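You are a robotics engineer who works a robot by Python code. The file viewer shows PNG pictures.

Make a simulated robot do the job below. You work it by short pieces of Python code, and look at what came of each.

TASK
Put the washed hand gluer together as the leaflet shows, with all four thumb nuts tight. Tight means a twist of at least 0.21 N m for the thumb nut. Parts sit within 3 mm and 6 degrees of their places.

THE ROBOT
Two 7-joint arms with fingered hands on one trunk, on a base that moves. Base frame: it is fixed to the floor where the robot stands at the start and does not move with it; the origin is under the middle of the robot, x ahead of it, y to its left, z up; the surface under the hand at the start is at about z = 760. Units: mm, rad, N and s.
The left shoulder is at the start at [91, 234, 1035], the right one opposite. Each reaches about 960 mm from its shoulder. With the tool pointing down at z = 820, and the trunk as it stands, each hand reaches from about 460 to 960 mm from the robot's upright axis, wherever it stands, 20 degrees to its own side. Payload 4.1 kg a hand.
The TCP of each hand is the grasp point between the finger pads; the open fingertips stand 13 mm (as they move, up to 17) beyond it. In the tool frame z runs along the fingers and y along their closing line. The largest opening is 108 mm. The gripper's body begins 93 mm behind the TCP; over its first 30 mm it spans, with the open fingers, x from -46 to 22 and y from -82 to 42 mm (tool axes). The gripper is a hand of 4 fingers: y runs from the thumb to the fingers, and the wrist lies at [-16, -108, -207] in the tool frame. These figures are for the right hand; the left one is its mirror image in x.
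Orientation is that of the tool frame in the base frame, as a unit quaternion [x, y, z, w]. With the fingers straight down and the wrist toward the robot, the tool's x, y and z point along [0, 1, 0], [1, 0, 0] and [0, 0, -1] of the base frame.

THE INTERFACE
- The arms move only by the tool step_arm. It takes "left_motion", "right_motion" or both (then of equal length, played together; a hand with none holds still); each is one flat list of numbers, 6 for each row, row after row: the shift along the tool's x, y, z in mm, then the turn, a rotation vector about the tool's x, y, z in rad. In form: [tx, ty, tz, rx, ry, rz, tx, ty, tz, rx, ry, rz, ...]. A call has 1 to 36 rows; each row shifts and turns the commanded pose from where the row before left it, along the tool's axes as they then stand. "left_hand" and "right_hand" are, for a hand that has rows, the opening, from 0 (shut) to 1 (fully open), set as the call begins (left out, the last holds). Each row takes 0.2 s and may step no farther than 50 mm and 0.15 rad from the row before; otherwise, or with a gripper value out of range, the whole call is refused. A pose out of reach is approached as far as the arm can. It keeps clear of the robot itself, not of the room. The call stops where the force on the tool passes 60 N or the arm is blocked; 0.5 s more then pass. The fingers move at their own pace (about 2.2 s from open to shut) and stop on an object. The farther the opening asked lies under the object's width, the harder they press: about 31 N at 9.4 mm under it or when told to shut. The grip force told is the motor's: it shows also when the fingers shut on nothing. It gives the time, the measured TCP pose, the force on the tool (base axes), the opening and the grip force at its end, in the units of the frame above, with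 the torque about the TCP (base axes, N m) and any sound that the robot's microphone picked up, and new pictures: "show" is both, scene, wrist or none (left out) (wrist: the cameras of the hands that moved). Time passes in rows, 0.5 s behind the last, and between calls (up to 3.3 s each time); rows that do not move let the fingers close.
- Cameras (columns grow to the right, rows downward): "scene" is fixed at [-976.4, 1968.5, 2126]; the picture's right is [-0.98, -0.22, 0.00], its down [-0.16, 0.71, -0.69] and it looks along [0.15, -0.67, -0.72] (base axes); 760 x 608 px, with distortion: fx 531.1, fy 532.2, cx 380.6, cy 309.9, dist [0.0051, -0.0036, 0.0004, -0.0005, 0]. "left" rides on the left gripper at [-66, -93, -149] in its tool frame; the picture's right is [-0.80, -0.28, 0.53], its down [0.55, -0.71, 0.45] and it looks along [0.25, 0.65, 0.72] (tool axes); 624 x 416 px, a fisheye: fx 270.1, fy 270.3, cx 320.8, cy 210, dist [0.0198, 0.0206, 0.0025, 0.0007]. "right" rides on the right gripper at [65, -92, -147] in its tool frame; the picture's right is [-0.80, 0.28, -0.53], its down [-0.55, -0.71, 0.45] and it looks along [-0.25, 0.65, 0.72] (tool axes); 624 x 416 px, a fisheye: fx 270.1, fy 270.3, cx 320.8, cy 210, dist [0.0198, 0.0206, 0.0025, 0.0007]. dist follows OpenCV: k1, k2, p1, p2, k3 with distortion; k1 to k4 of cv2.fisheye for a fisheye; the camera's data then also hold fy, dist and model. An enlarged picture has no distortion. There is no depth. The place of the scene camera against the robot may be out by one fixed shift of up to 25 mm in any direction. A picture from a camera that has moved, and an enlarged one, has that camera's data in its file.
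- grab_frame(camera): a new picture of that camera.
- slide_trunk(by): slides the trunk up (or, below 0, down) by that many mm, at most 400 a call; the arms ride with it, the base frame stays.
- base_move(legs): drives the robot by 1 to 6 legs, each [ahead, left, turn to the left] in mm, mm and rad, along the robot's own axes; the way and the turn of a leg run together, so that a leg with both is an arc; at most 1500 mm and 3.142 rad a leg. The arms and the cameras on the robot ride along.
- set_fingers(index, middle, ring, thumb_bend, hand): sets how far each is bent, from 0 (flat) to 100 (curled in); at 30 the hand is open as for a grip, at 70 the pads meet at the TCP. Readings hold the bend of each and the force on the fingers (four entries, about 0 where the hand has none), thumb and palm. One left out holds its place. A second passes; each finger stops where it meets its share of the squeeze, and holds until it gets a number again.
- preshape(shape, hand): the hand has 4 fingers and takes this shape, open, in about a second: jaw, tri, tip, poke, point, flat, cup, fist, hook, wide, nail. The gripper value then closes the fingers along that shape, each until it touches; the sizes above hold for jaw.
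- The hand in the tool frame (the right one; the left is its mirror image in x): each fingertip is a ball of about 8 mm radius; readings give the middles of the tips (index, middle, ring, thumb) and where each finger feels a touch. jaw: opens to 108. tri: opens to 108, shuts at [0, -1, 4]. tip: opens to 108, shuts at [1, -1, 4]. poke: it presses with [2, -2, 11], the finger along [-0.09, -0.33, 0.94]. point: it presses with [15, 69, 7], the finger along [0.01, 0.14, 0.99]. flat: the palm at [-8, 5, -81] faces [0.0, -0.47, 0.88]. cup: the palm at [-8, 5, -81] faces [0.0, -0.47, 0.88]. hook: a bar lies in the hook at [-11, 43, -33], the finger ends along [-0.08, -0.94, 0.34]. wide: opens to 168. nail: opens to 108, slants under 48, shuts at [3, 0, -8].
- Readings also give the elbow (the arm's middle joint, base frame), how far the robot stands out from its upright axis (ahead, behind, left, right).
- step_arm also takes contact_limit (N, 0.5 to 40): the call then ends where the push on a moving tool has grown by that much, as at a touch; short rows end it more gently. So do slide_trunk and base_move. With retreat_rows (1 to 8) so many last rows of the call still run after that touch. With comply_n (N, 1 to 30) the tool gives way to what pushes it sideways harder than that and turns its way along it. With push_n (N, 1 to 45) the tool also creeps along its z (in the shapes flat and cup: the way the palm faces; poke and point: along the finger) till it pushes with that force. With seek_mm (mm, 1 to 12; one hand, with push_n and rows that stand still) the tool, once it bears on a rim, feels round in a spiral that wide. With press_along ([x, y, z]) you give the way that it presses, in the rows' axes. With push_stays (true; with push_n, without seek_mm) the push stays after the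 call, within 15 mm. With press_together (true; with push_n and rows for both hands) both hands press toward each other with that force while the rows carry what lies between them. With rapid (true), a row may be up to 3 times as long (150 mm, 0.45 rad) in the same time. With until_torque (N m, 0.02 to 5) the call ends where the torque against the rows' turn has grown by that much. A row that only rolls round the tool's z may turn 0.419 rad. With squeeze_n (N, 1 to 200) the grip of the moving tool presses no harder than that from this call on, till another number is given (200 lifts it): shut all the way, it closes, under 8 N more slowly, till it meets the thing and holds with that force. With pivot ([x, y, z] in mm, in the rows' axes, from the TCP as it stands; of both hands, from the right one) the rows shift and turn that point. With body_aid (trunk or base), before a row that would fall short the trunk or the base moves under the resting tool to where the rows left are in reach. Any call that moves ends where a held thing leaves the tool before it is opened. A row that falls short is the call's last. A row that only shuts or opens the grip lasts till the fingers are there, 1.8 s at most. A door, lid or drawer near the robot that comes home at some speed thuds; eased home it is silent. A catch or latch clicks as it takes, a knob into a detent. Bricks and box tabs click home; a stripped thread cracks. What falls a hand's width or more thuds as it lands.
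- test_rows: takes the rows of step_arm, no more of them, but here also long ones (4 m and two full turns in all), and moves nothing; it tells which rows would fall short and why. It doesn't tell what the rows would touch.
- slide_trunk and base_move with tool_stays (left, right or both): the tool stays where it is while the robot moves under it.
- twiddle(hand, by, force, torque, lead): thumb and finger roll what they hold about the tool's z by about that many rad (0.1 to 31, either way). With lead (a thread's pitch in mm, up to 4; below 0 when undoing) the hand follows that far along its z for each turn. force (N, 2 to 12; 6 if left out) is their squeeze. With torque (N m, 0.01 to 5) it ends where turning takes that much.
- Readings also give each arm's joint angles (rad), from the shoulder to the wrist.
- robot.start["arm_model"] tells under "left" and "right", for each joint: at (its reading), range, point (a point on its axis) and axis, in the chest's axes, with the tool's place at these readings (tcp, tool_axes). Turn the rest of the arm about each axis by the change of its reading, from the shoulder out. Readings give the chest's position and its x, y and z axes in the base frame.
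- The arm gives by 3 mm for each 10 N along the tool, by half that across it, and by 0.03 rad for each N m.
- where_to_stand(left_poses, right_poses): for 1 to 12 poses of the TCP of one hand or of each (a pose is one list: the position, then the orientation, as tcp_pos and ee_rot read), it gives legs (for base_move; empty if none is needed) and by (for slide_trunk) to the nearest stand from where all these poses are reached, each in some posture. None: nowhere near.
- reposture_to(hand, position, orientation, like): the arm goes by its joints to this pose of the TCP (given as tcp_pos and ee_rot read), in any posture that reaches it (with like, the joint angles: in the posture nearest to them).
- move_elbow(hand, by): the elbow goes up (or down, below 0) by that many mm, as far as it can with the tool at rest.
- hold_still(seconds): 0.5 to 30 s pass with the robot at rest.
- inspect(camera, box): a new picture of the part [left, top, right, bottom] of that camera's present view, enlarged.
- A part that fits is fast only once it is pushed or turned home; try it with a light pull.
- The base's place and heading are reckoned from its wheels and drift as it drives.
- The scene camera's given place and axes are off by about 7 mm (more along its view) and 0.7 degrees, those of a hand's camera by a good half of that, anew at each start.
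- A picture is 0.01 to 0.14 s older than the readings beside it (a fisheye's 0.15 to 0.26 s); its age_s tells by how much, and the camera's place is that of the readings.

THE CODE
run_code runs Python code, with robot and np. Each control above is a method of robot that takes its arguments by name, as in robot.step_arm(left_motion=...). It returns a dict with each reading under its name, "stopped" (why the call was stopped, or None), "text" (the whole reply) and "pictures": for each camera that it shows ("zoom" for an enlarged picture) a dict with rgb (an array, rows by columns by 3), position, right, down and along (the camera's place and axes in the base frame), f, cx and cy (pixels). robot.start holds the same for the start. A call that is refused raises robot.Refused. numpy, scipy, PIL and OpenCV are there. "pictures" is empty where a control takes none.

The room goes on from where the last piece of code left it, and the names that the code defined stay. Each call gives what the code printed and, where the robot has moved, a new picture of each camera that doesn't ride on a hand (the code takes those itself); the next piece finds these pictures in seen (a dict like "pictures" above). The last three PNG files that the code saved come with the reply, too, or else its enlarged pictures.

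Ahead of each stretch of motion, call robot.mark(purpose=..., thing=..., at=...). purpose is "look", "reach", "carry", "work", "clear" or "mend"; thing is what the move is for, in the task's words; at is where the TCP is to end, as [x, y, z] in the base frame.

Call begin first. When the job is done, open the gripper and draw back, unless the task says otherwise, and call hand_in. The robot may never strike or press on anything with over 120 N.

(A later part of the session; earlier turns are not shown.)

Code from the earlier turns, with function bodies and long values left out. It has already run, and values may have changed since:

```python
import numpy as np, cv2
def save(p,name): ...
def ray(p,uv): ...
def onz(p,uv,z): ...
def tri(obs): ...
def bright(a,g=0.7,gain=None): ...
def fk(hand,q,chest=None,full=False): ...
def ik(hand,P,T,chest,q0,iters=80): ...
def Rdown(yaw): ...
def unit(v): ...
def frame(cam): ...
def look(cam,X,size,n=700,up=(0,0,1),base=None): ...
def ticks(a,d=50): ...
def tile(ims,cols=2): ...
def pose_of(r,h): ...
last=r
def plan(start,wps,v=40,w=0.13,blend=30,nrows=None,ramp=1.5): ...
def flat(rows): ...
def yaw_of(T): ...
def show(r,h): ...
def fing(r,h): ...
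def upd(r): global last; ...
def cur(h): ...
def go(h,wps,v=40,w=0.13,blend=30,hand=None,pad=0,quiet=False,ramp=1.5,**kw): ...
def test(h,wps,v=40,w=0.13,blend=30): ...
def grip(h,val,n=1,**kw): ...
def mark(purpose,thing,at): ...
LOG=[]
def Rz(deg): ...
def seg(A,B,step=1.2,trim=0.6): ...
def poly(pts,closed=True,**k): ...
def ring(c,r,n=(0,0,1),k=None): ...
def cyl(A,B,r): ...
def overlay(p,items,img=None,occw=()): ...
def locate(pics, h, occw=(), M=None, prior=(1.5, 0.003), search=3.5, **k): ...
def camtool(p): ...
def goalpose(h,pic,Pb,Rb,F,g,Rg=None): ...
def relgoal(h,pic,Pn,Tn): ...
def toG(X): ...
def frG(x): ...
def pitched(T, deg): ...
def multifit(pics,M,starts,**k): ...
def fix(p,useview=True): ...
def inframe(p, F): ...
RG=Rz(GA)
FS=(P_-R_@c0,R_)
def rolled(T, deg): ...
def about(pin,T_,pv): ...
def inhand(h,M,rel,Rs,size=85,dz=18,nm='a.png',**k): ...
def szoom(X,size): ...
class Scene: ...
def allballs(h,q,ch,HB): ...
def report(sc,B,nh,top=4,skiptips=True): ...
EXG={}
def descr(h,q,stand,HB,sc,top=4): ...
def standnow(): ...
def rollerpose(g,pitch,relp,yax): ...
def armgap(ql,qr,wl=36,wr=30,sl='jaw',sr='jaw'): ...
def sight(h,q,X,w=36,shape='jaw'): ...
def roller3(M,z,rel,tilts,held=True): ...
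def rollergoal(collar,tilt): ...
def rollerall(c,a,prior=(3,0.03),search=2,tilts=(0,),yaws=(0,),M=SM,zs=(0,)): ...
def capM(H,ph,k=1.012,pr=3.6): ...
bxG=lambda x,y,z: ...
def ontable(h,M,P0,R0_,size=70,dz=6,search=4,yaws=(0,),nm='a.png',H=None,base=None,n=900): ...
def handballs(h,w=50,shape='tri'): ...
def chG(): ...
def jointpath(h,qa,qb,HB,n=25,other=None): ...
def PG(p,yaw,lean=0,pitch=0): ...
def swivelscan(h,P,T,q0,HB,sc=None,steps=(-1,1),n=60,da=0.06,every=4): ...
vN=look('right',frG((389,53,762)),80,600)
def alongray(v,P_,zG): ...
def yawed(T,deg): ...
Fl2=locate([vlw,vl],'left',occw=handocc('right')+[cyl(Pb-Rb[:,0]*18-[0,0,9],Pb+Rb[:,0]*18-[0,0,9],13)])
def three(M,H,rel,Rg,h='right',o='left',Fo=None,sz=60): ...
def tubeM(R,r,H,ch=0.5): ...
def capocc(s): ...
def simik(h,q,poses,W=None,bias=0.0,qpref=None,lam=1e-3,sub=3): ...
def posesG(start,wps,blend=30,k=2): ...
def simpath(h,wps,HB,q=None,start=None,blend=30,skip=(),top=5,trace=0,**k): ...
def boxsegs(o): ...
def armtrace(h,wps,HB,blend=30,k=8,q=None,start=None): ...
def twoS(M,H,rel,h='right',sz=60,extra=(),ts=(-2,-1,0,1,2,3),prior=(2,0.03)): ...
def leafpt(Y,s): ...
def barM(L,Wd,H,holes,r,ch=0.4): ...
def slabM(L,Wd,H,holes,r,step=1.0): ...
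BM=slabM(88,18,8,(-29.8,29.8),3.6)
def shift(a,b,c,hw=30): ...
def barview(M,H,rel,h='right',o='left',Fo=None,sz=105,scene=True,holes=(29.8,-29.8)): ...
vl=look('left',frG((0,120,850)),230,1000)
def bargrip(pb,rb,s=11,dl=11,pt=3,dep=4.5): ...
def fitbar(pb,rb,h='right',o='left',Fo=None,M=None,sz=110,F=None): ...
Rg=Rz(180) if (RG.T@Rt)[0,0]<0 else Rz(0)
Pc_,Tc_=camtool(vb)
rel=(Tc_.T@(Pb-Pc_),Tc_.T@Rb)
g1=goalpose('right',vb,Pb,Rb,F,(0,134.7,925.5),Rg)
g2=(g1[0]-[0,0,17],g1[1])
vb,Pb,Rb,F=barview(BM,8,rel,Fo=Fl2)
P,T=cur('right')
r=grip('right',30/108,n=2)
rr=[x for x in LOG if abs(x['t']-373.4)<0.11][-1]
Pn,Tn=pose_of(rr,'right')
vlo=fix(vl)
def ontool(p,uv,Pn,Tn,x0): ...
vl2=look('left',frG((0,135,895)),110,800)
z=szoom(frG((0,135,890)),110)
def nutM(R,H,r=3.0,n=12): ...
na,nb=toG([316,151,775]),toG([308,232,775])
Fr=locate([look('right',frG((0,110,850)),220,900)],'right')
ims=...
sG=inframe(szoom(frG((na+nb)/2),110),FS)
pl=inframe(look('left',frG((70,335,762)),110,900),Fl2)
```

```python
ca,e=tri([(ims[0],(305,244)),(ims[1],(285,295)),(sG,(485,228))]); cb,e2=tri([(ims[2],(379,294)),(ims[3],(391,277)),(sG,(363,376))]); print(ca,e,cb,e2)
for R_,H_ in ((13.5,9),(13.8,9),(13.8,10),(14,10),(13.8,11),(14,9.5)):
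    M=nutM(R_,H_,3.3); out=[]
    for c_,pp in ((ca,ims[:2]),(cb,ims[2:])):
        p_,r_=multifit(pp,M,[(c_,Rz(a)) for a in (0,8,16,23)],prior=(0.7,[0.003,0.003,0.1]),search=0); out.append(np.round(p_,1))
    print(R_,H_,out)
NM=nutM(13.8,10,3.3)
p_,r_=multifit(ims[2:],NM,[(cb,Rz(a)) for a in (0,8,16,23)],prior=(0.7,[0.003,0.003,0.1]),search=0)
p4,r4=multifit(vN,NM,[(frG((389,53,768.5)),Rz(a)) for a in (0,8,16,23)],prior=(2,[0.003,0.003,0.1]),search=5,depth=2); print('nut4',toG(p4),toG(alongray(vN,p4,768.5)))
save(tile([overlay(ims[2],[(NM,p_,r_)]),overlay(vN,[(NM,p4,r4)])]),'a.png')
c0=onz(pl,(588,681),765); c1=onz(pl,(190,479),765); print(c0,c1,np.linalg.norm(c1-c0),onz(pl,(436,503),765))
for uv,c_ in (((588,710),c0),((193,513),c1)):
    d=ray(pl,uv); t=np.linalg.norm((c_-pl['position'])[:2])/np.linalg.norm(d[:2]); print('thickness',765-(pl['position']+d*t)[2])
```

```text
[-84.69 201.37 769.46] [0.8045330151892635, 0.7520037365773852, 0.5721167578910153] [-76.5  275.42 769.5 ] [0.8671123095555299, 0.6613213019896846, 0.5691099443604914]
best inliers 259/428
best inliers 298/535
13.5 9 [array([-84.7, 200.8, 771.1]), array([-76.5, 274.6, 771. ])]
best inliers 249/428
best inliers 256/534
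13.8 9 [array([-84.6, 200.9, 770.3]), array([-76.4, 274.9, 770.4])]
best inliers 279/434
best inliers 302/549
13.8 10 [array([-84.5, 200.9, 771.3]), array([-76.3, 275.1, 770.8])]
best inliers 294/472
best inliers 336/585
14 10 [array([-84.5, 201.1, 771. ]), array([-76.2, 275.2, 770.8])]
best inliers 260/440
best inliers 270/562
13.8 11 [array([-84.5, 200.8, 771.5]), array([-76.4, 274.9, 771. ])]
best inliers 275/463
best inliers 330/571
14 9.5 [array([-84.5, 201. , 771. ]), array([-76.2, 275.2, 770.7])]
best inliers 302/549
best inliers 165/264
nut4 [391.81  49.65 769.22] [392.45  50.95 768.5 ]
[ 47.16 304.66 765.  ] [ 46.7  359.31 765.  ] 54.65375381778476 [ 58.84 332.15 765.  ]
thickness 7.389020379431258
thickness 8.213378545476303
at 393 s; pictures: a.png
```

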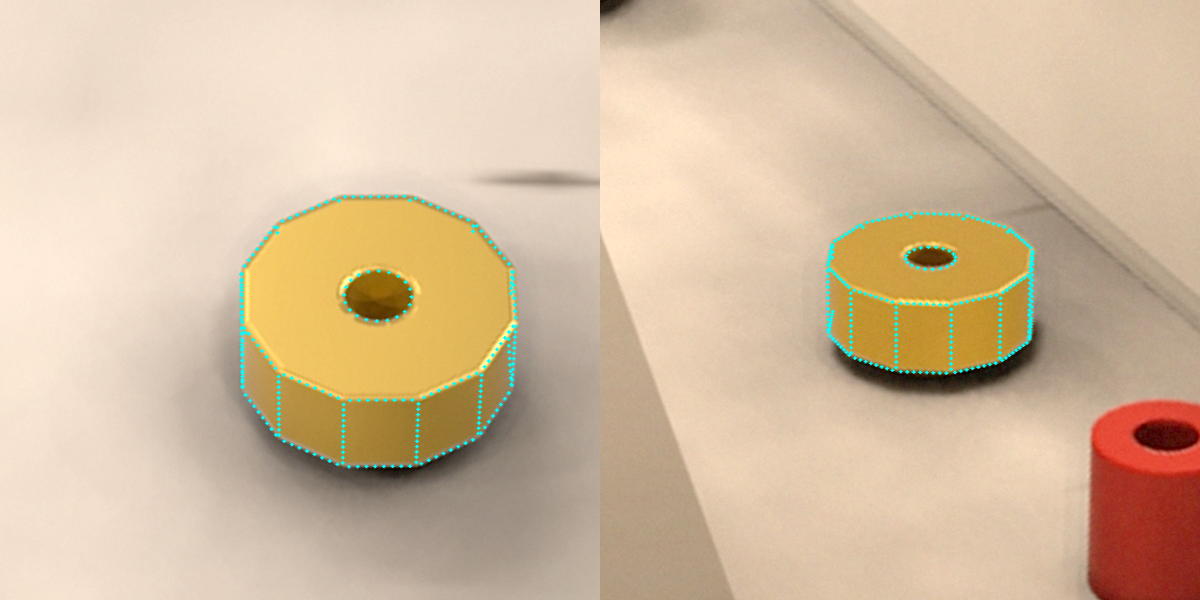

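```python
HN=10; NM=nutM(14,10,3.3); EXG.pop('nut4',None)
HBn=handballs('right',38,'tip'); P,T=cur('right'); up=(P+[0,0,45],T)
qup=simik('right',last['right_joint angles'],posesG((P,T),[up]))[-1]
def npose(p,yaw,lean,pt=2):
    T_=RG@pitched(rolled(Rdown(yaw),lean),pt); return frG(p)-T_@[0,0,3.6],T_
for ys,ls,yf,lf in ((-244,30,-244,31),(-236,30,-244,31),(-244,30,-242,30),(-244,30,-246,29)):
    wa=[PG((20,0,970),10,5),PG((40,-200,965),-85,12),PG((130,-310,945),-175,24),PG((250,-320,900),-228,33),PG((350,-225,848),ys,ls,2)]
    qs=simpath('right',wa,HBn,q=qup,start=up,blend=60,top=2)
    wb=[npose((380,-140,818),-247,29),npose((388,-45,790),yf-2,lf-1),npose((391,20,785),yf,lf),npose((391,48.5,784),yf,lf),npose((391,48.5,767),yf,lf)]
    simpath('right',wb,HBn,q=qs,start=wa[-1],blend=[30,30,15,5],top=5,skip=('table',))
wb=[npose((380,-140,818),-247,29),npose((388,-45,790),-246,30),npose((391,20,785),-244,31),npose((391,48.5,784),-244,31),npose((391,48.5,767),-244,31)]
armtrace('right',wb,HBn,blend=[30,30,15,5],k=13,q=qs,start=wa[-1])
```

```text
clear [(27.3, 'stud+1+1', 0, [12, 113, 953]), (35.5, 'barL', 34, [10, 134, 950])] margin 0.00 err 2.8 [ 1.91  1.44 -2.4   1.78  0.03  0.43  0.8 ]
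clear [(8.0, 'wall', 34, [389, 27, 788]), (18.3, 'prop', 49, [389, 48, 770]), (19.7, 'prop2', 57, [389, 48, 770]), (24.4, 'rail1', 34, [367, -174, 832]), (29.1, 'leaflet', 'arm4', [389, 46, 786])] margin 0.17 err 0.0 [ 1.67  0.76 -2.18  1.25  0.29  0.32  0.84]
clear [(27.3, 'stud+1+1', 0, [12, 113, 953]), (35.5, 'barL', 34, [10, 134, 950])] margin 0.00 err 2.8 [ 1.9   1.42 -2.4   1.71  0.05  0.59  0.69]
clear [(8.0, 'wall', 34, [389, 27, 788]), (18.3, 'prop', 49, [389, 48, 770]), (19.7, 'prop2', 57, [389, 48, 770]), (24.6, 'rail1', 34, [367, -174, 832]), (27.5, 'leaflet', 'arm4', [389, 46, 786])] margin 0.17 err 0.0 [ 1.67  0.76 -2.2   1.25  0.33  0.32  0.81]
clear [(27.3, 'stud+1+1', 0, [12, 113, 953]), (35.5, 'barL', 34, [10, 134, 950])] margin 0.00 err 2.8 [ 1.91  1.44 -2.4   1.78  0.03  0.43  0.8 ]
clear [(7.1, 'wall', 54, [389, 23, 788]), (20.0, 'prop', 49, [389, 48, 770]), (24.4, 'rail1', 34, [367, -174, 832]), (25.0, 'prop2', 49, [389, 48, 783]), (28.9, 'foot', 4, [389, 48, 770])] margin 0.17 err 0.0 [ 1.67  0.74 -2.2   1.21  0.29  0.39  0.84]
clear [(27.3, 'stud+1+1', 0, [12, 113, 953]), (35.5, 'barL', 34, [10, 134, 950])] margin 0.00 err 2.8 [ 1.91  1.44 -2.4   1.78  0.03  0.43  0.8 ]
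clear [(8.8, 'wall', 34, [389, 31, 788]), (15.6, 'prop', 57, [389, 48, 770]), (15.7, 'prop2', 57, [389, 48, 770]), (24.4, 'rail1', 34, [367, -174, 832]), (25.3, 'leaflet', 'arm4', [389, 47, 786])] margin 0.17 err 0.0 [ 1.69  0.74 -2.22  1.24  0.31  0.33  0.89]
[ 350 -225  848] [ 1.91  1.44 -2.4   1.78  0.03  0.43  0.8 ] arm [(58.0, 'wall'), (148.0, 'rail2')] hand [(40.3, 'rail1', 0), (47.5, 'wall', 34), (66.6, 'leaflet', 44)]
[ 367 -174  832] [ 1.84  1.31 -2.33  1.71  0.11  0.37  0.81] arm [(43.5, 'wall'), (125.1, 'leaflet')] hand [(24.4, 'rail1', 34), (30.9, 'wall', 34), (52.8, 'leaflet', 49)]
[ 380 -124  816] [ 1.78  1.18 -2.27  1.63  0.17  0.32  0.82] arm [(33.0, 'wall'), (82.3, 'leaflet')] hand [(19.1, 'wall', 34), (35.8, 'prop', 6), (42.6, 'rail1', 40)]
[383 -86 805] [ 1.75  1.09 -2.23  1.57  0.2   0.3   0.82] arm [(29.8, 'wall'), (55.9, 'leaflet')] hand [(15.4, 'wall', 34), (27.4, 'prop', 49), (29.1, 'prop2', 49)]
[386 -40 794] [ 1.72  0.98 -2.2   1.48  0.23  0.29  0.83] arm [(26.3, 'wall'), (37.1, 'leaflet')] hand [(11.7, 'wall', 34), (23.6, 'prop', 49), (23.7, 'prop2', 49)]
[388  -6 790] [ 1.71  0.9  -2.19  1.4   0.25  0.3   0.83] arm [(23.5, 'wall'), (36.3, 'leaflet')] hand [(9.5, 'wall', 34), (23.5, 'prop', 49), (23.8, 'prop2', 49)]
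[389  15 788] [ 1.7   0.85 -2.19  1.34  0.26  0.32  0.84] arm [(21.8, 'wall'), (38.8, 'leaflet')] hand [(8.3, 'wall', 34), (23.4, 'prop', 49), (23.8, 'prop2', 49)]
[389  36 787] [ 1.7   0.8  -2.2   1.29  0.28  0.33  0.85] arm [(21.5, 'wall'), (34.9, 'leaflet')] hand [(8.0, 'wall', 34), (23.3, 'prop', 49), (23.9, 'prop2', 49)]
[389  44 787] [ 1.7   0.78 -2.2   1.27  0.29  0.33  0.86] arm [(21.5, 'wall'), (30.0, 'leaflet')] hand [(8.0, 'wall', 34), (23.2, 'prop', 49), (23.9, 'prop2', 49)]
[389  48 781] [ 1.69  0.76 -2.2   1.25  0.29  0.33  0.85] arm [(21.5, 'wall'), (30.1, 'leaflet')] hand [(8.0, 'wall', 34), (21.3, 'prop', 57), (21.8, 'prop2', 57)]
[389  48 770] [ 1.67  0.76 -2.18  1.25  0.29  0.32  0.84] arm [(21.5, 'wall'), (34.1, 'leaflet')] hand [(8.0, 'wall', 34), (18.4, 'prop', 49), (19.7, 'prop2', 57)]
[389  48 770] [ 1.67  0.76 -2.18  1.25  0.29  0.32  0.84] arm [(21.5, 'wall'), (34.3, 'leaflet')] hand [(8.0, 'wall', 34), (18.3, 'prop', 49), (19.7, 'prop2', 57)]
at 393 s; pictures: none, as the robot has not moved
```

```python
wa=[up,PG((20,0,970),10,5),PG((40,-200,965),-85,12),PG((130,-310,945),-175,24),PG((250,-320,900),-228,33),PG((345,-230,850),-244,30,2)]
print(robot.test_rows(right_motion=flat(plan(cur('right'),wa,60,0.22,[22,60,60,60,60])))['text'])
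mark('reach','thumb nut behind the leaflet',frG((389,48,770)))
r=go('right',wa,w=0.148,blend=[22,60,60,60,60]); fing(r,'right')
print(report(Scene(),allballs('right',np.array(r['right_joint angles']),chG(),handballs('right',108,'tip'))[2],59,3))
r=upd(robot.preshape(shape='tip',hand='right'))
armtrace('right',wb,HBn,blend=[30,30,15,5],k=20)
z=szoom(frG((0,135,890)),110); save(bright(z),'a.png')
```

```text
every row is in reach
right fingertips at the last pose, as now bent (base frame): [[772.0, -213.0, 849.0], [786.0, -204.0, 858.0], [789.0, -241.0, 921.0], [804.0, -248.0, 853.0]]
t 402.4 right P [ 786.5 -232.3  859.6] yaw 122.76 z-axis [0.404, 0.287, -0.868] w 32.4 grip 0.2 F [0.3, 1.0, -0.2] M [-0.01, 0.0, -0.04] | stopped: None
   > right joints allow a turn about the tool's z of: [3.142, -4.538]
   rows 44 err [-0.72 -3.45  5.07] [-6.2  2.9 -6.3]
   tips [[8.8, 22.8, 4.1], [-10.2, 23.8, 3.6], [-26.6, -7.4, -59.9], [-1.3, -24.1, 3.3]] ff [0.0, 0.1, 0.0, 0.0, 0.1, 0.0] bend [59.0, 59.0, 95.0, 58.0] q [1.74, 1.527, -2.121, 1.765, -0.325, 0.49, 1.101]
[(41.8, 'wall', 34), (53.9, 'rail1', 0), (66.0, 'leaflet', 6)]
[ 344 -233  855] [ 1.73  1.52 -2.11  1.75 -0.32  0.49  1.09] arm [(55.0, 'wall'), (156.0, 'rail2')] hand [(47.0, 'rail1', 0), (53.7, 'wall', 34), (67.2, 'leaflet', 44)]
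[ 375 -147  824] [ 1.67  1.27 -2.08  1.6  -0.23  0.4   1.13] arm [(27.4, 'wall'), (100.7, 'leaflet')] hand [(23.7, 'wall', 34), (33.4, 'rail1', 35), (48.7, 'prop', 6)]
[383 -84 804] [ 1.63  1.11 -2.05  1.48 -0.19  0.36  1.14] arm [(18.4, 'wall'), (54.4, 'leaflet')] hand [(15.2, 'wall', 34), (26.5, 'prop', 49), (28.1, 'prop2', 49)]
[388 -13 791] [ 1.61  0.94 -2.03  1.33 -0.15  0.36  1.14] arm [(11.1, 'wall'), (35.5, 'leaflet')] hand [(9.9, 'wall', 34), (23.5, 'prop', 49), (23.7, 'prop2', 49)]
[389  19 788] [ 1.61  0.86 -2.02  1.25 -0.13  0.37  1.14] arm [(7.7, 'wall'), (39.1, 'leaflet')] hand [(8.2, 'wall', 34), (23.4, 'prop', 49), (23.9, 'prop2', 49)]
[389  42 787] [ 1.61  0.8  -2.03  1.19 -0.11  0.38  1.15] arm [(6.7, 'wall'), (39.7, 'leaflet')] hand [(8.0, 'wall', 34), (23.3, 'prop', 49), (23.9, 'prop2', 49)]
[389  48 779] [ 1.6   0.78 -2.02  1.17 -0.1   0.38  1.14] arm [(7.2, 'wall'), (43.9, 'leaflet')] hand [(8.0, 'wall', 34), (20.8, 'prop', 49), (21.1, 'prop2', 57)]
[389  48 770] [ 1.58  0.78 -2.01  1.16 -0.1   0.38  1.13] arm [(8.0, 'wall'), (48.1, 'leaflet')] hand [(8.0, 'wall', 34), (18.3, 'prop', 49), (19.7, 'prop2', 57)]
at 405 s; pictures: scene, a.png
```

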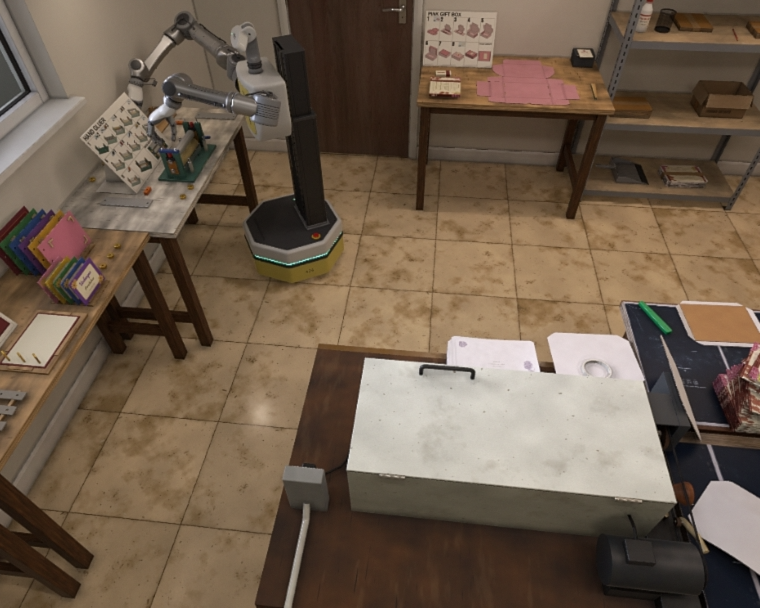

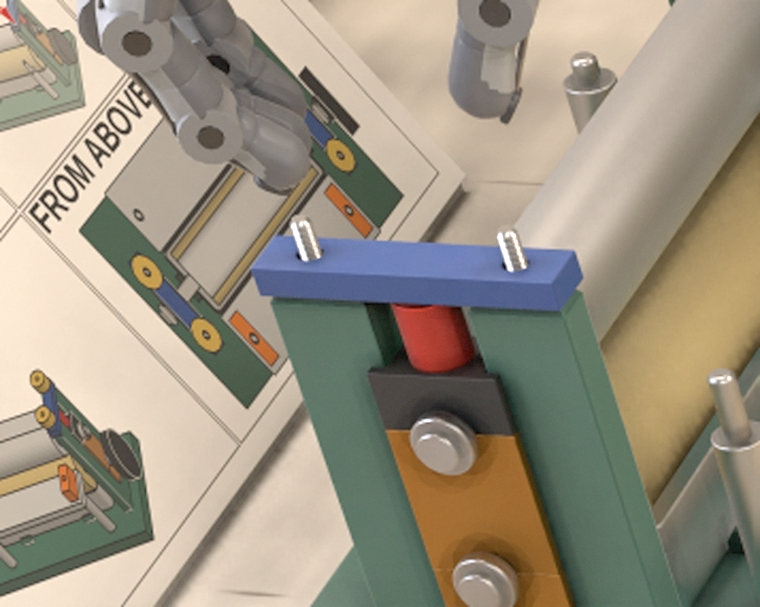

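```python
q=np.array(last['right_joint angles']); P_,T_=fk('right',q,chG()); swivelscan('right',P_,T_,q,HBn,n=9,every=2)
e0=fk('right',q,chG(),True)[2][3][2]; e1=fk('right',ik('right',P_,T_,chG(),np.array([1.91,1.44,-2.4,1.78,0.03,0.43,0.8]),iters=9)[0],chG(),True)[2][3][2]; print(e0,e1)
r=upd(robot.move_elbow(hand='right',by=float(round(e1-e0)))); show(r,'right'); fing(r,'right')
armtrace('right',wb,HBn,blend=[30,30,15,5],k=20)
```

```text
-8 [2.09, 1.43, -2.61, 1.87, 0.22, 0.4, 0.63] m -0.05 [119, -599, 1208] 68 wall 0
-6 [2.01, 1.46, -2.51, 1.84, 0.07, 0.41, 0.76] m 0.06 [120, -609, 1194] 68 wall 0
-4 [1.93, 1.49, -2.39, 1.81, -0.07, 0.43, 0.88] m 0.17 [121, -617, 1180] 68 wall 0
-2 [1.84, 1.51, -2.26, 1.79, -0.2, 0.46, 1.0] m 0.30 [123, -625, 1166] 65 wall 1
0 [1.74, 1.53, -2.12, 1.76, -0.33, 0.49, 1.1] m 0.45 [124, -631, 1152] 58 wall 2
2 [1.63, 1.54, -1.97, 1.75, -0.44, 0.52, 1.19] m 0.60 [125, -637, 1138] 52 wall 2
4 [1.51, 1.54, -1.81, 1.73, -0.54, 0.56, 1.28] m 0.76 [126, -642, 1123] 46 wall 2
6 [1.39, 1.54, -1.64, 1.71, -0.63, 0.6, 1.35] m 0.80 [127, -646, 1108] 41 wall 2
8 [1.27, 1.54, -1.48, 1.69, -0.72, 0.64, 1.42] m 0.82 [128, -650, 1092] 37 wall 2
1151.9965493437621 1185.940028578587
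t 407.6 right P [ 786.6 -232.1  859.7] yaw 122.82 z-axis [0.405, 0.29, -0.867] w 101.8 grip 0.0 F [-0.7, 1.2, -0.6] M [0.06, -0.03, -0.04] | stopped: None
   tips [[0.7, 58.4, 4.3], [-9.7, -3.8, -50.2], [-26.6, -7.4, -59.9], [-6.8, -61.5, 1.7]] ff [0.0, 0.0, 0.1, 0.0, 0.1, 0.0] bend [31.0, 93.0, 95.0, 33.0] q [1.97, 1.477, -2.44, 1.82, -0.021, 0.428, 0.84]
[ 344 -233  855] [ 1.96  1.47 -2.43  1.81 -0.01  0.44  0.83] arm [(64.5, 'wall'), (154.4, 'rail2')] hand [(47.1, 'rail1', 0), (53.5, 'wall', 34), (67.2, 'leaflet', 44)]
[ 375 -147  824] [ 1.81  1.24 -2.3   1.67  0.13  0.34  0.84] arm [(37.2, 'wall'), (100.7, 'leaflet')] hand [(23.6, 'wall', 34), (33.4, 'rail1', 35), (48.7, 'prop', 6)]
[383 -84 804] [ 1.75  1.09 -2.23  1.56  0.18  0.3   0.84] arm [(29.6, 'wall'), (54.4, 'leaflet')] hand [(15.2, 'wall', 34), (26.5, 'prop', 49), (28.1, 'prop2', 49)]
[388 -13 791] [ 1.71  0.92 -2.19  1.41  0.23  0.3   0.84] arm [(24.1, 'wall'), (35.5, 'leaflet')] hand [(9.9, 'wall', 34), (23.5, 'prop', 49), (23.7, 'prop2', 49)]
[389  19 788] [ 1.7   0.84 -2.19  1.33  0.25  0.32  0.85] arm [(21.7, 'wall'), (39.1, 'leaflet')] hand [(8.2, 'wall', 34), (23.4, 'prop', 49), (23.9, 'prop2', 49)]
[389  42 787] [ 1.7   0.78 -2.2   1.27  0.27  0.33  0.87] arm [(21.5, 'wall'), (32.1, 'leaflet')] hand [(8.0, 'wall', 34), (23.3, 'prop', 49), (23.9, 'prop2', 49)]
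[389  48 779] [ 1.69  0.76 -2.19  1.25  0.28  0.33  0.86] arm [(21.5, 'wall'), (31.8, 'leaflet')] hand [(8.0, 'wall', 34), (20.8, 'prop', 49), (21.1, 'prop2', 57)]
[389  48 770] [ 1.67  0.76 -2.18  1.25  0.28  0.32  0.85] arm [(21.5, 'wall'), (35.1, 'leaflet')] hand [(8.0, 'wall', 34), (18.3, 'prop', 49), (19.7, 'prop2', 57)]
at 408 s; pictures: scene
```

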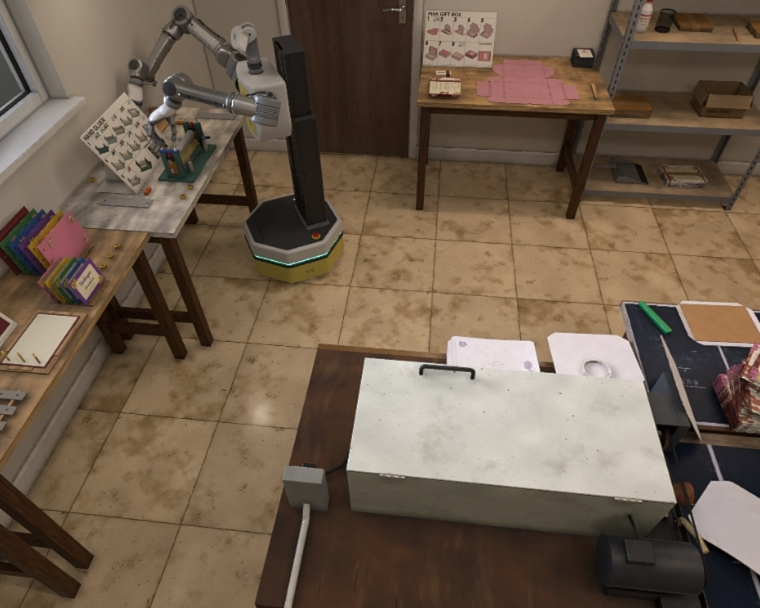

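```python
r=go('right',wb[:2],v=17,blend=30,hand=38/108,ramp=2); fing(r,'right')
wc=[npose((389.5,20,786),-244,31),npose((390,46,785),-244,31),npose((391,48.5,767),-244,31)]
armtrace('right',wc,HBn,blend=[15,5],k=20)
```

```text
t 413.1 right P [808.8 -39.7 794.9] yaw 120.88 z-axis [0.419, 0.279, -0.864] w 38.4 grip 0.1 F [0.3, -0.2, 0.1] M [-0.01, 0.0, 0.0] | stopped: None
   > right joints allow a turn about the tool's z of: [3.316, -4.887]
   rows 14 err [ 0.06  1.65 -2.75] [ 0.  -3.2 -4.6]
   tips [[0.6, 27.0, 3.3], [-10.1, -3.8, -51.2], [-26.6, -7.4, -59.9], [-1.8, -27.9, 2.9]] ff [0.1, 0.0, 0.0, 0.1, 0.1, 0.1] bend [55.0, 93.0, 95.0, 55.0] q [1.677, 1.016, -2.129, 1.468, 0.021, 0.293, 0.998]
[387 -44 790] [ 1.67  1.   -2.13  1.45  0.03  0.3   0.99] arm [(25.0, 'wall'), (38.8, 'leaflet')] hand [(11.7, 'wall', 34), (22.6, 'prop', 49), (22.8, 'prop2', 49)]
[388  15 789] [ 1.66  0.86 -2.11  1.31  0.06  0.34  1.  ] arm [(19.1, 'wall'), (37.3, 'leaflet')] hand [(9.6, 'wall', 34), (22.3, 'prop', 49), (22.7, 'prop2', 49)]
[388  38 788] [ 1.67  0.81 -2.12  1.25  0.08  0.35  1.01] arm [(17.5, 'wall'), (38.2, 'leaflet')] hand [(9.1, 'wall', 34), (22.5, 'prop', 49), (22.9, 'prop2', 49)]
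[389  46 781] [ 1.65  0.78 -2.12  1.22  0.09  0.35  1.01] arm [(17.3, 'wall'), (39.3, 'leaflet')] hand [(8.6, 'wall', 34), (20.9, 'prop', 49), (22.8, 'prop2', 57)]
[389  48 770] [ 1.63  0.77 -2.11  1.2   0.09  0.35  0.99] arm [(17.7, 'wall'), (43.1, 'leaflet')] hand [(8.0, 'wall', 34), (18.3, 'prop', 49), (19.7, 'prop2', 57)]
at 413 s; pictures: scene
```

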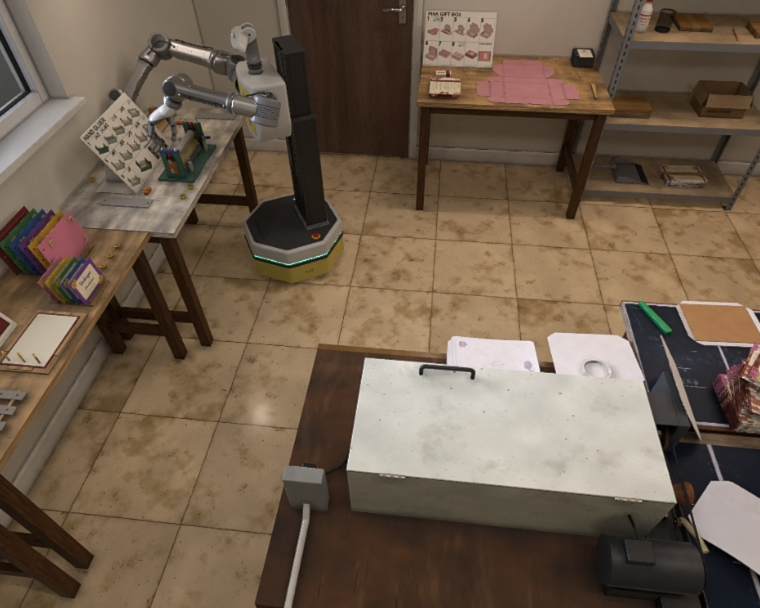

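```python
wc=[npose((389.5,20,788),-244,31),npose((390,46,787),-244,31)]
r=go('right',wc,v=5,blend=15,contact_limit=4,pad=1); fing(r,'right')
q=np.array(r['right_joint angles']); print(descr('right',q,standnow(),HBn,Scene(),top=5))
v,Pn4,Rn4=ontable('right',NM,frG((391,48.5,770.5)),r4,size=75,dz=0,search=5,yaws=(0,10,20)); print(toG(alongray(v,Pn4,770.3)))
f=frame('right'); save(bright(f),'b.png')
```

```text
t 417.6 right P [799.7  48.5 794.6] yaw 123.44 z-axis [0.418, 0.306, -0.855] w 38.4 grip 0.0 F [-0.1, -0.1, -0.8] M [-0.04, -0.01, 0.03] | stopped: None
   > right joints allow a turn about the tool's z of: [4.014, -4.887]
   rows 21 err [-1.29 -0.73 -0.02] [ 0.5 -2.7  4.8]
   tips [[0.6, 27.0, 3.3], [-10.1, -3.8, -51.2], [-26.6, -7.4, -59.9], [-1.8, -27.9, 2.9]] ff [0.0, 0.0, 0.0, 0.0, 0.1, 0.0] bend [55.0, 93.0, 95.0, 55.0] q [1.676, 0.806, -2.117, 1.26, 0.07, 0.339, 1.019]
q [1.68, 0.81, -2.12, 1.26, 0.07, 0.34, 1.02] yawG 117 lean 32 pitch 2 P [385.0, 43.0, 797.0] wrist [353.0, -101.0, 978.0] elbow [199.0, -375.0, 1104.0] [(12.2, 'wall', 34), (20.9, 'prop', 49), (21.1, 'prop2', 49), (28.3, 'leaflet', 56), (87.8, 'sill', 54)]
best inliers 229/279
found [801.85  53.27 773.14] G [389.7  49.  768.6] shift [-1.36  0.34 -1.9 ] yaw 49.34 in tool [ 6.77  1.64 20.19] pic-read [-0.5  0.3 -0.7]
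[388.55  46.77 770.3 ]
at 418 s; pictures: scene, a.png, b.png
```

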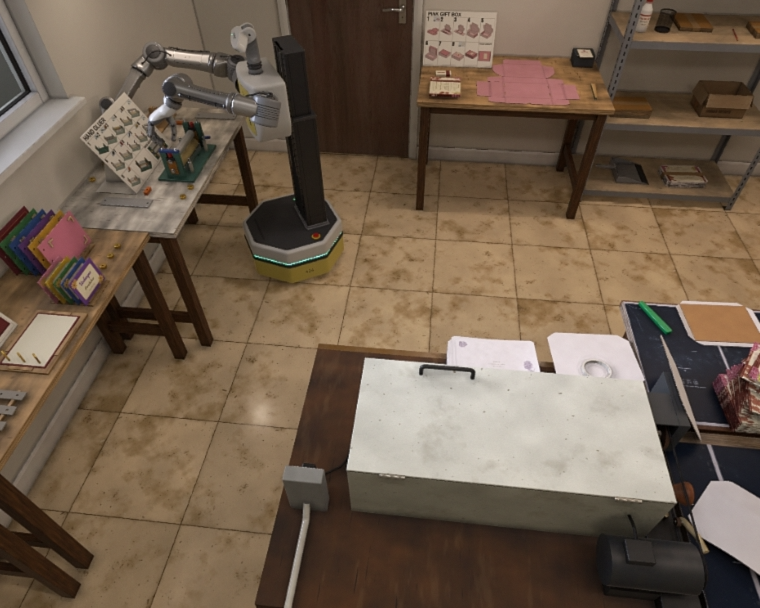

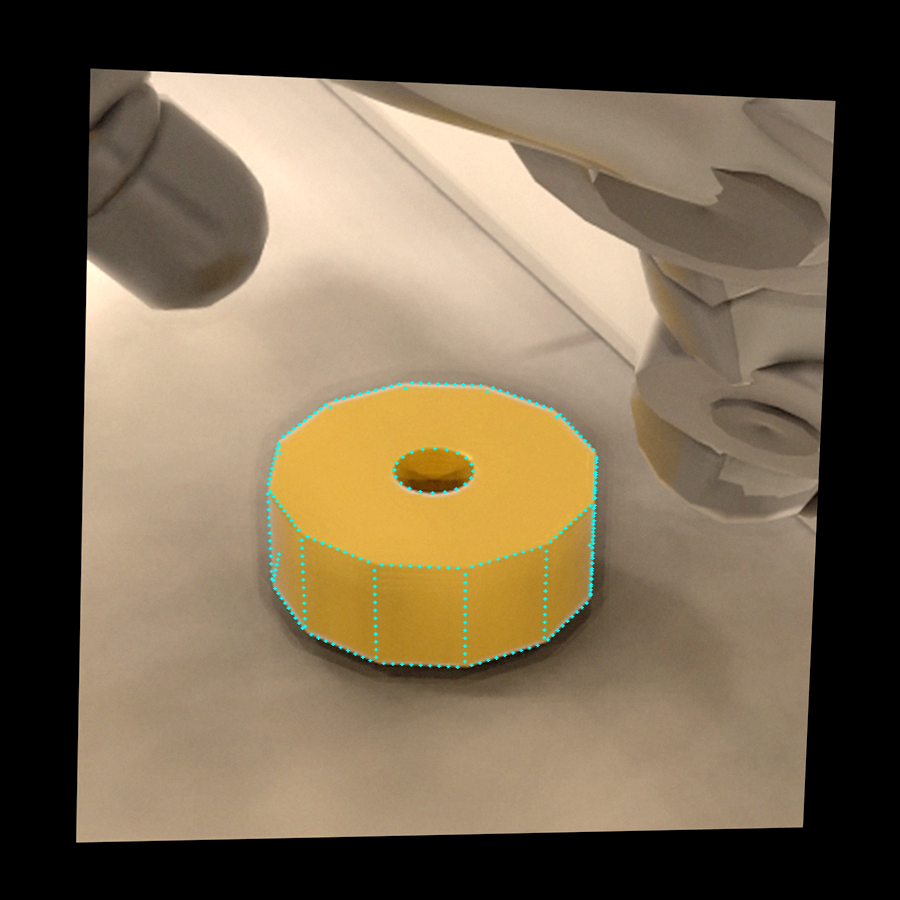

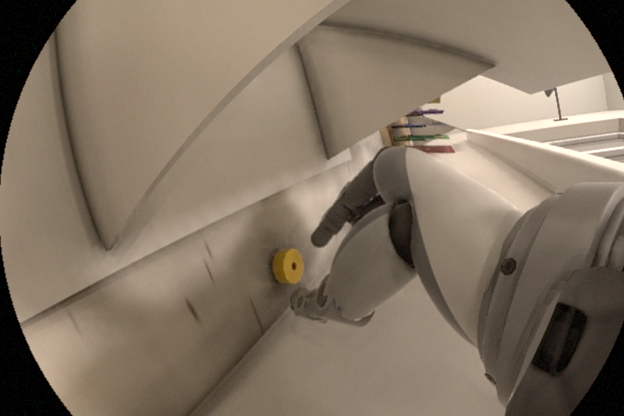

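```python
pv=np.array([-0.3,-0.5,3.4])
g=relgoal('right',v,*about(Pn4-[0,0,4.2],camtool(v)[1],pv))
r=go('right',[(g[0]+[0,0,12],g[1]),g],v=4,blend=6,contact_limit=2.5,pad=1); fing(r,'right')
v,Pn4,Rn4=ontable('right',NM,Pn4,Rn4,size=70,dz=3,search=3)
Pc_,Tc_=camtool(v); e=Pn4-(Pc_+Tc_@pv); xh=unit(np.cross(Tc_[:,1],[0,0,-1])); print('lateral',e@xh,'along',e@Tc_[:,1],'top above pinch',e[2])
```

```text
t 419.6 right P [801.   51.4 772.4] yaw 123.52 z-axis [0.418, 0.304, -0.856] w 38.4 grip 0.0 F [0.6, 0.3, -0.2] M [0.02, 0.0, -0.03] | stopped: None
   > right joints allow a turn about the tool's z of: [4.014, -1.396]
   rows 9 err [ 0.57 -0.78 -0.04] [-2.4 -0.7  1.3]
   tips [[0.6, 27.0, 3.3], [-10.1, -3.8, -51.2], [-26.6, -7.4, -59.9], [-1.8, -27.9, 2.9]] ff [0.1, 0.0, 0.0, 0.0, 0.3, 0.0] bend [55.0, 93.0, 95.0, 55.0] q [1.628, 0.784, -2.096, 1.23, 0.072, 0.33, 0.993]
best inliers 160/209
found [801.94  52.82 773.5 ] G [389.7  48.5 769. ] shift [ 0.08 -0.45  0.36] yaw 50.04 in tool [-1.71 -0.   -0.05] pic-read [-0.3  0.6  0.2]
lateral 0.5838865413337568 along 0.49764521931123634 top above pinch 3.69419528119829
at 420 s; pictures: scene, a.png
```

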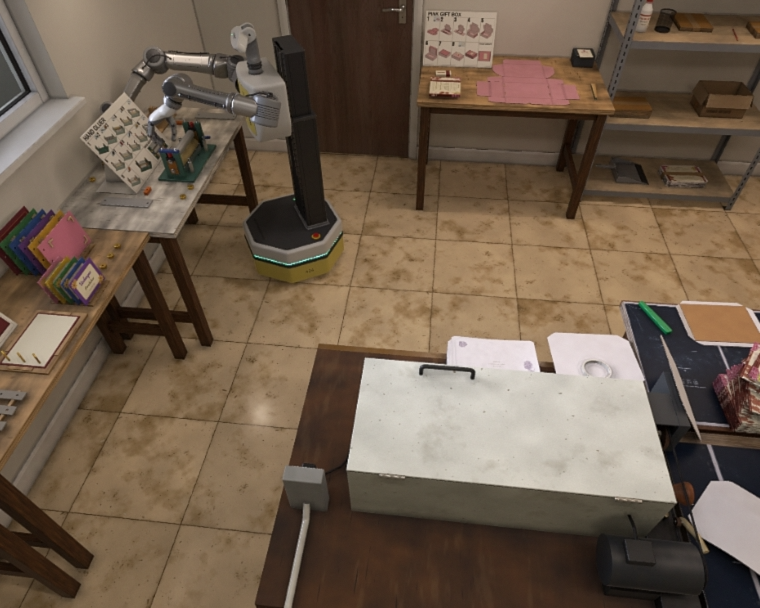

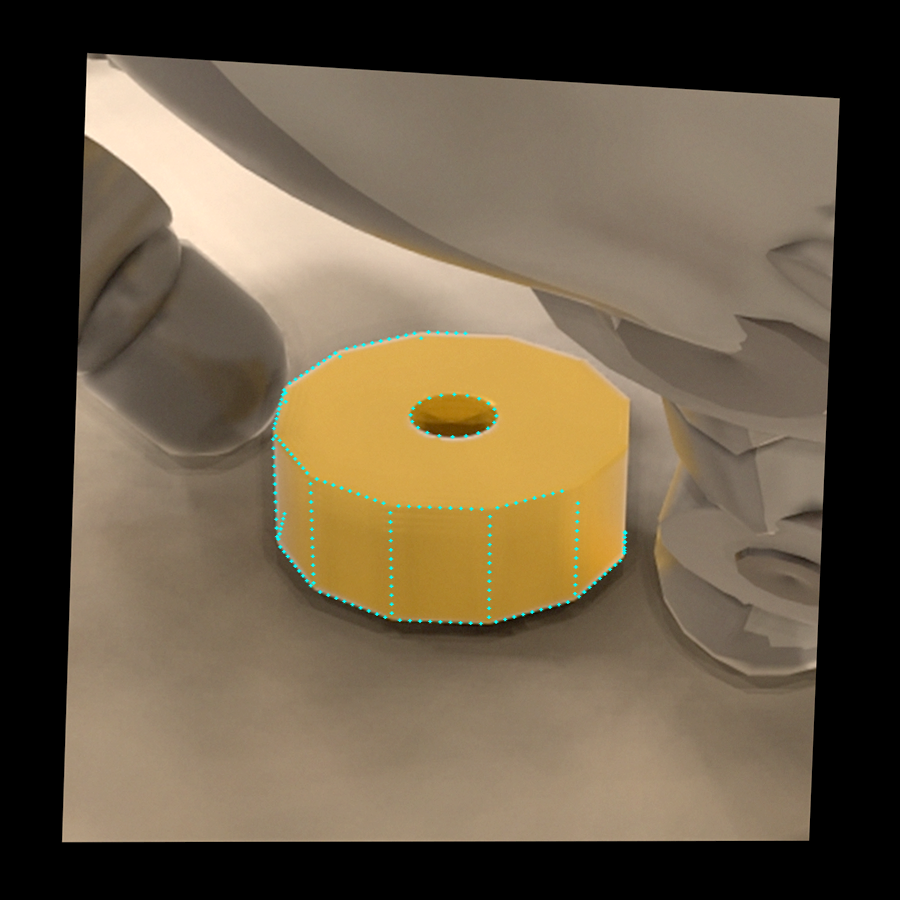

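```python
r=grip('right',0.08,n=8,squeeze_n=10); print(r.get('right_touch'))
v,Pt,Rt,rel=inhand('right',NM,(-1.7,0,0),[Rn4],size=65,dz=4)
for i in (0,3): print('tip in nut frame',np.round(rel[1].T@(np.array(r['right_fingertips'][i])-rel[0]),1))
P,T=cur('right'); z0=toG(P)[2]; y0=yaw_of(RG.T@T)-360
w=[(P+[0,0,14],T),(frG((386.5,-45,z0+22)),yawed(T,-2)),(frG((376,-145,828)),yawed(T,-3)),(frG((335,-240,852)),yawed(T,3)),(frG((215,-275,835)),yawed(T,28)),(frG((150,-275,z0+22)),yawed(T,43)),(frG((150,-275,z0+4)),yawed(T,43))]
bl=[8,25,30,45,40,12]
simpath('right',w,handballs('right',26,'tip'),blend=bl,top=7,skip=('table',)); armtrace('right',w[:3],handballs('right',26,'tip'),blend=bl[:2],k=25)
test('right',w,blend=bl)
```

```text
t 422.3 right P [801.5  51.4 772.7] yaw 123.46 z-axis [0.419, 0.308, -0.854] w 23.0 grip 10.7 F [0.7, -0.2, 2.9] M [0.01, -0.05, 0.03] | stopped: None
   > right joints allow a turn about the tool's z of: [4.014, -1.396]
   tips [[1.1, 16.9, 3.9], [-8.5, -3.0, -63.2], [-26.9, -4.6, -70.7], [-1.4, -21.1, 2.9]] ff [9.1, 0.1, 0.1, 0.1, 11.2, 0.0] bend [63.0, 100.0, 100.0, 60.0] q [1.628, 0.782, -2.096, 1.229, 0.072, 0.332, 0.993]
[[2.4, 12.4, 3.7], None, None, [0.1, -16.7, 4.0]]
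best inliers 131/177
in tool [-0.89 -1.16  0.09] rot vs first [-0.03 -0.1   3.25]
tip in nut frame [ 6.4 17.  -3.8]
tip in nut frame [ -5.  -19.3  -2.7]
clear [(10.9, 'wall', 34, [389, 47, 768]), (17.1, 'prop', 49, [389, 47, 768]), (20.6, 'prop2', 57, [389, 47, 768]), (28.1, 'foot', 6, [389, 47, 768]), (29.6, 'rail1', 34, [362, -178, 836]), (32.9, 'leaflet', 56, [387, -18, 788]), (40.0, 'orangeR', 40, [150, -275, 772])] margin 0.32 err 0.0 [ 1.64  1.6  -2.25  2.05 -0.36  0.75  0.42]
[389  47 768] [ 1.62  0.77 -2.09  1.2   0.08  0.34  0.99] arm [(17.8, 'wall'), (44.7, 'leaflet')] hand [(10.9, 'wall', 34), (17.1, 'prop', 49), (20.6, 'prop2', 57)]
[389  43 782] [ 1.65  0.79 -2.11  1.23  0.07  0.35  1.  ] arm [(16.9, 'wall'), (41.7, 'leaflet')] hand [(11.0, 'wall', 34), (21.0, 'prop', 49), (22.8, 'prop2', 49)]
[386 -42 791] [ 1.65  1.01 -2.1   1.45  0.01  0.29  0.98] arm [(26.8, 'wall'), (37.7, 'leaflet')] hand [(14.4, 'wall', 34), (20.9, 'prop', 49), (21.1, 'prop2', 49)]
[ 376 -145  828] [ 1.73  1.27 -2.17  1.65 -0.07  0.33  0.97] arm [(40.3, 'wall'), (99.9, 'leaflet')] hand [(24.9, 'wall', 34), (40.3, 'rail1', 37), (50.6, 'prop', 6)]
every row is in reach
right fingertips at the last pose, as now bent (base frame): [[584.0, -288.0, 774.0], [599.0, -318.0, 836.0], [604.0, -308.0, 852.0], [621.0, -295.0, 775.0]]
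at 422 s; pictures: scene, a.png
```

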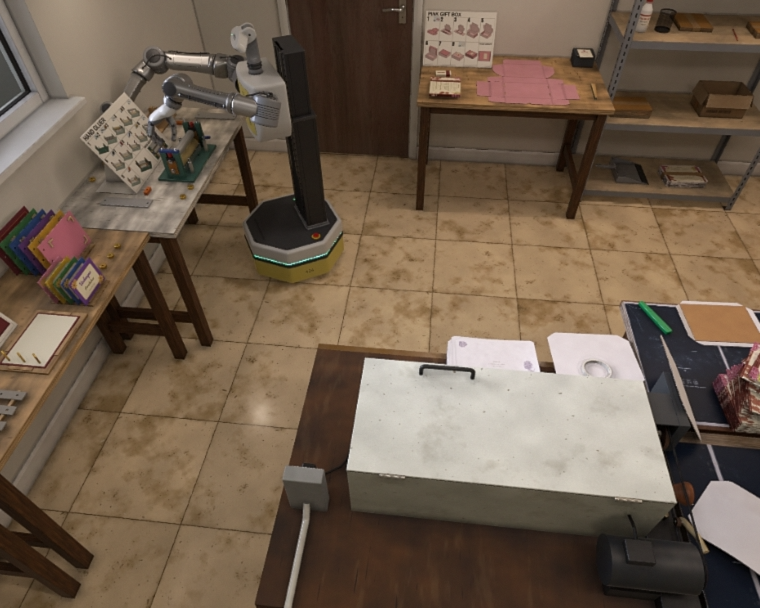

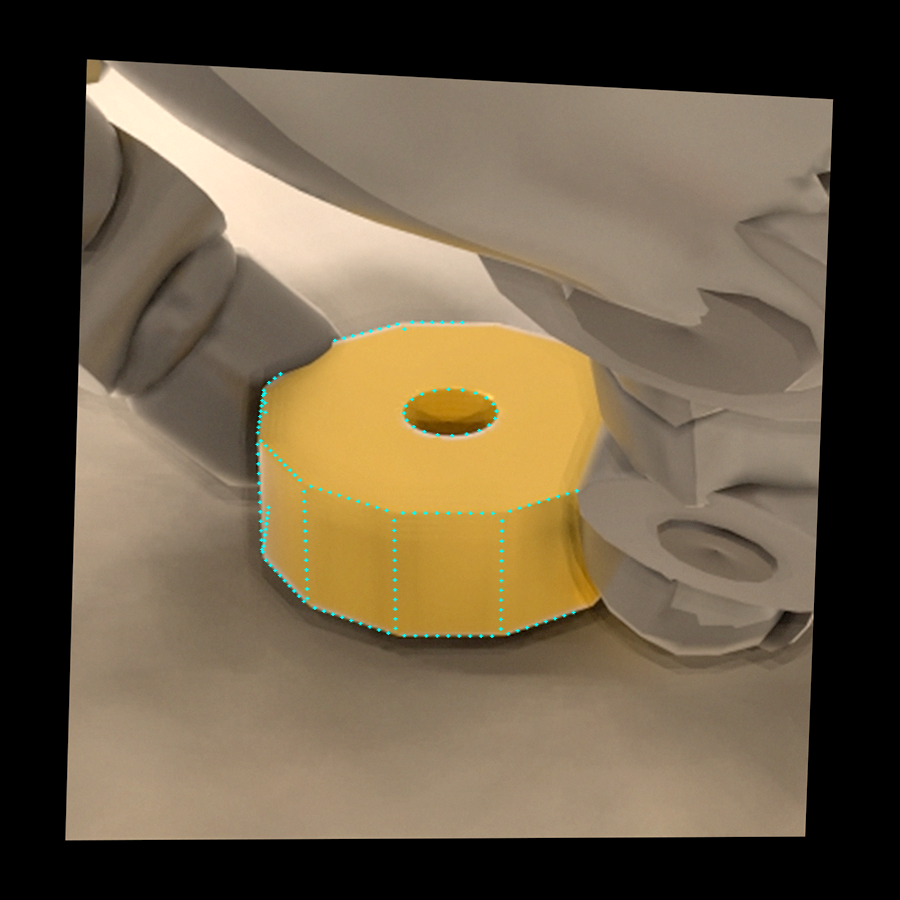

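```python
mark('carry','thumb nut',frG((150,-275,z0)))
r=go('right',w,v=22,w=0.12,blend=bl,pad=1,ramp=2.5); fing(r,'right')
if not r['stopped']:
    v,Pt,Rt,rel=inhand('right',NM,rel[0],[cur('right')[1]@rel[1]],size=65,dz=4); print(np.round(Rt[:,2],3),toG(Pt))
```

```text
t 428.4 right P [ 597.9 -293.8  776.6] yaw 166.24 z-axis [0.1, 0.507, -0.856] w 22.1 grip 4.3 F [0.3, 0.4, 0.3] M [-0.02, 0.0, 0.05] | stopped: None
   > right joints allow a turn about the tool's z of: [0.873, -2.618]
   rows 28 err [-0.26  0.69 -0.1 ] [-4.7 -1.4 -3.8]
   tips [[1.6, 18.2, 5.3], [-8.8, -3.1, -60.2], [-27.6, -4.6, -68.9], [-1.4, -21.1, 2.9]] ff [3.6, 0.1, 0.1, 0.0, 3.7, 0.0] bend [62.0, 99.0, 100.0, 60.0] q [1.587, 1.618, -2.166, 2.054, -0.401, 0.757, 0.469]
best inliers 111/193
in tool [ 1.24 -0.25 -0.06] rot vs first [-3.72 -0.15  4.24]
[-0.07 -0.01  1.  ] [ 150.9  -274.76  771.21]
at 428 s; pictures: scene, a.png
```

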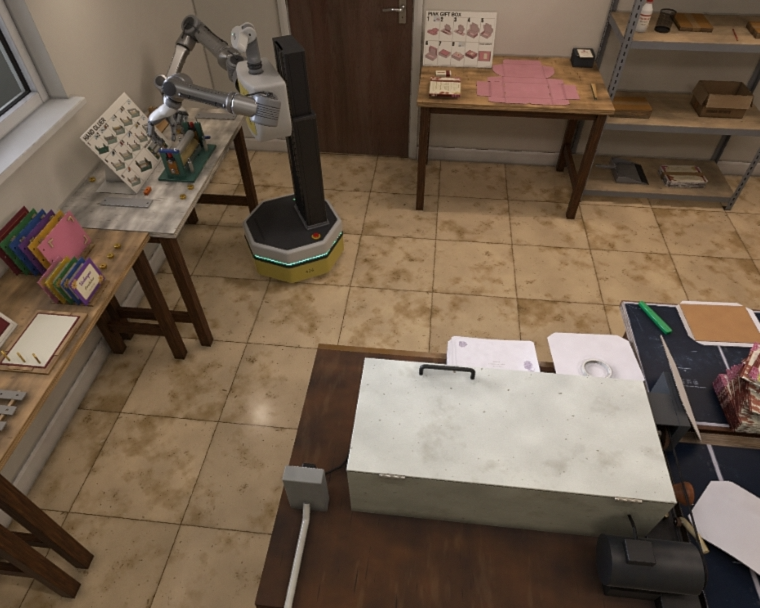

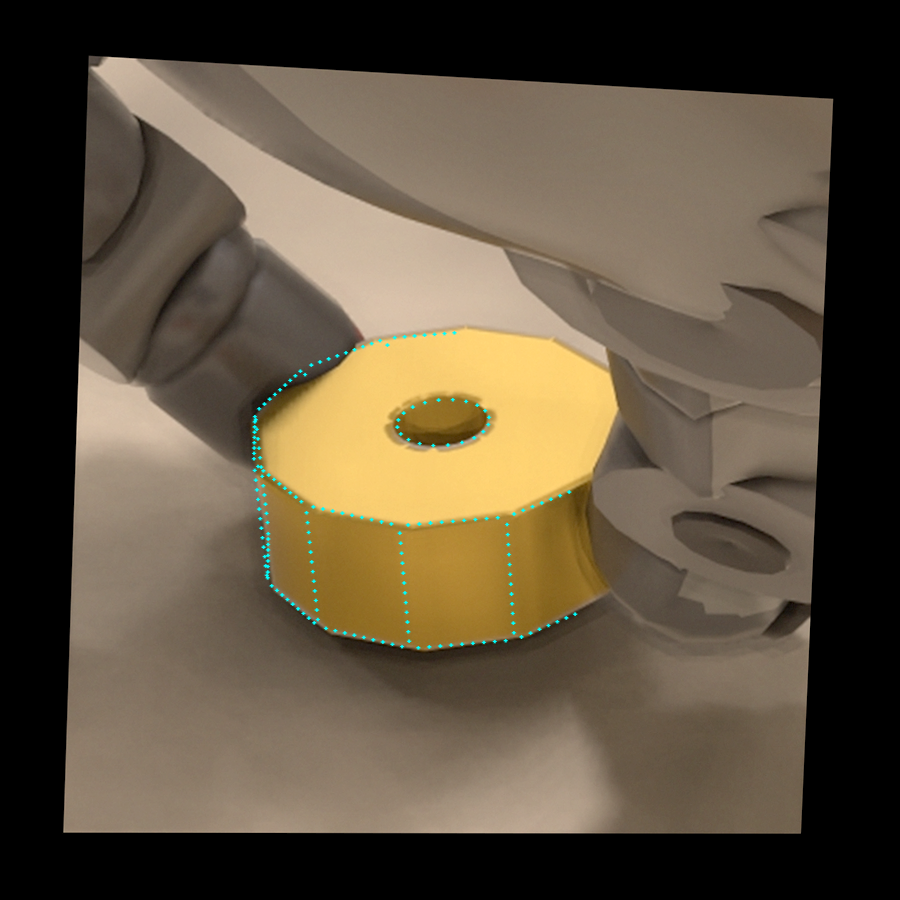

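```python
P,T=cur('right')
r=go('right',[(P-[0,0,6],T)],v=2,contact_limit=2.5,ramp=1)
P,T=cur('right'); mark('clear','thumb nut',P+[0,0,60])
r=grip('right',42/108,n=2)
v,Pn4,Rn4=ontable('right',NM,Pt-[0,0,2.5],Rz(np.degrees(np.arctan2(Rt[1,0],Rt[0,0]))),size=70,dz=3,search=4,yaws=(-8,0,8))
```

```text
t 429.9 right P [ 598.3 -293.4  773.3] yaw 166.24 z-axis [0.1, 0.507, -0.856] w 21.1 grip 5.3 F [0.5, 0.4, -0.1] M [0.0, -0.01, 0.0] | stopped: stopped in row 5 (right hand): the force on the tool changed by as much as was asked; the commanded pose now lies on the row's line, as far along as the tool got
   > right joints allow a turn about the tool's z of: [0.873, -2.618]
   > stopped in row 5 (right hand): the force on the tool changed by as much as was asked; the commanded pose now lies on the row's line, as far along as the tool got
   rows 5 err [0.4 0.4 2.7] [0. 0. 0.]
t 431.6 right P [ 598.2 -293.4  773.2] yaw 166.24 z-axis [0.1, 0.507, -0.856] w 40.3 grip 0.1 F [-0.1, 0.3, 1.0] M [0.02, -0.01, 0.0] | stopped: None
   > right joints allow a turn about the tool's z of: [0.873, -2.618]
   tips [[1.0, 29.2, 4.3], [-9.4, -4.9, -50.5], [-26.8, -6.5, -60.8], [-1.5, -29.3, 3.6]] ff [0.0, 0.1, 0.1, 0.0, 0.0, 0.0] bend [53.0, 93.0, 95.0, 55.0] q [1.578, 1.614, -2.164, 2.054, -0.401, 0.752, 0.464]
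best inliers 133/212
found [ 598.7  -293.77  774.67] G [ 150.6 -274.4  770.1] shift [-0.32  0.36  1.43] yaw 102.59 in tool [ 0.6  -0.78 -0.24] pic-read [-0.1  0.4  1.6]
at 432 s; pictures: scene, a.png
```

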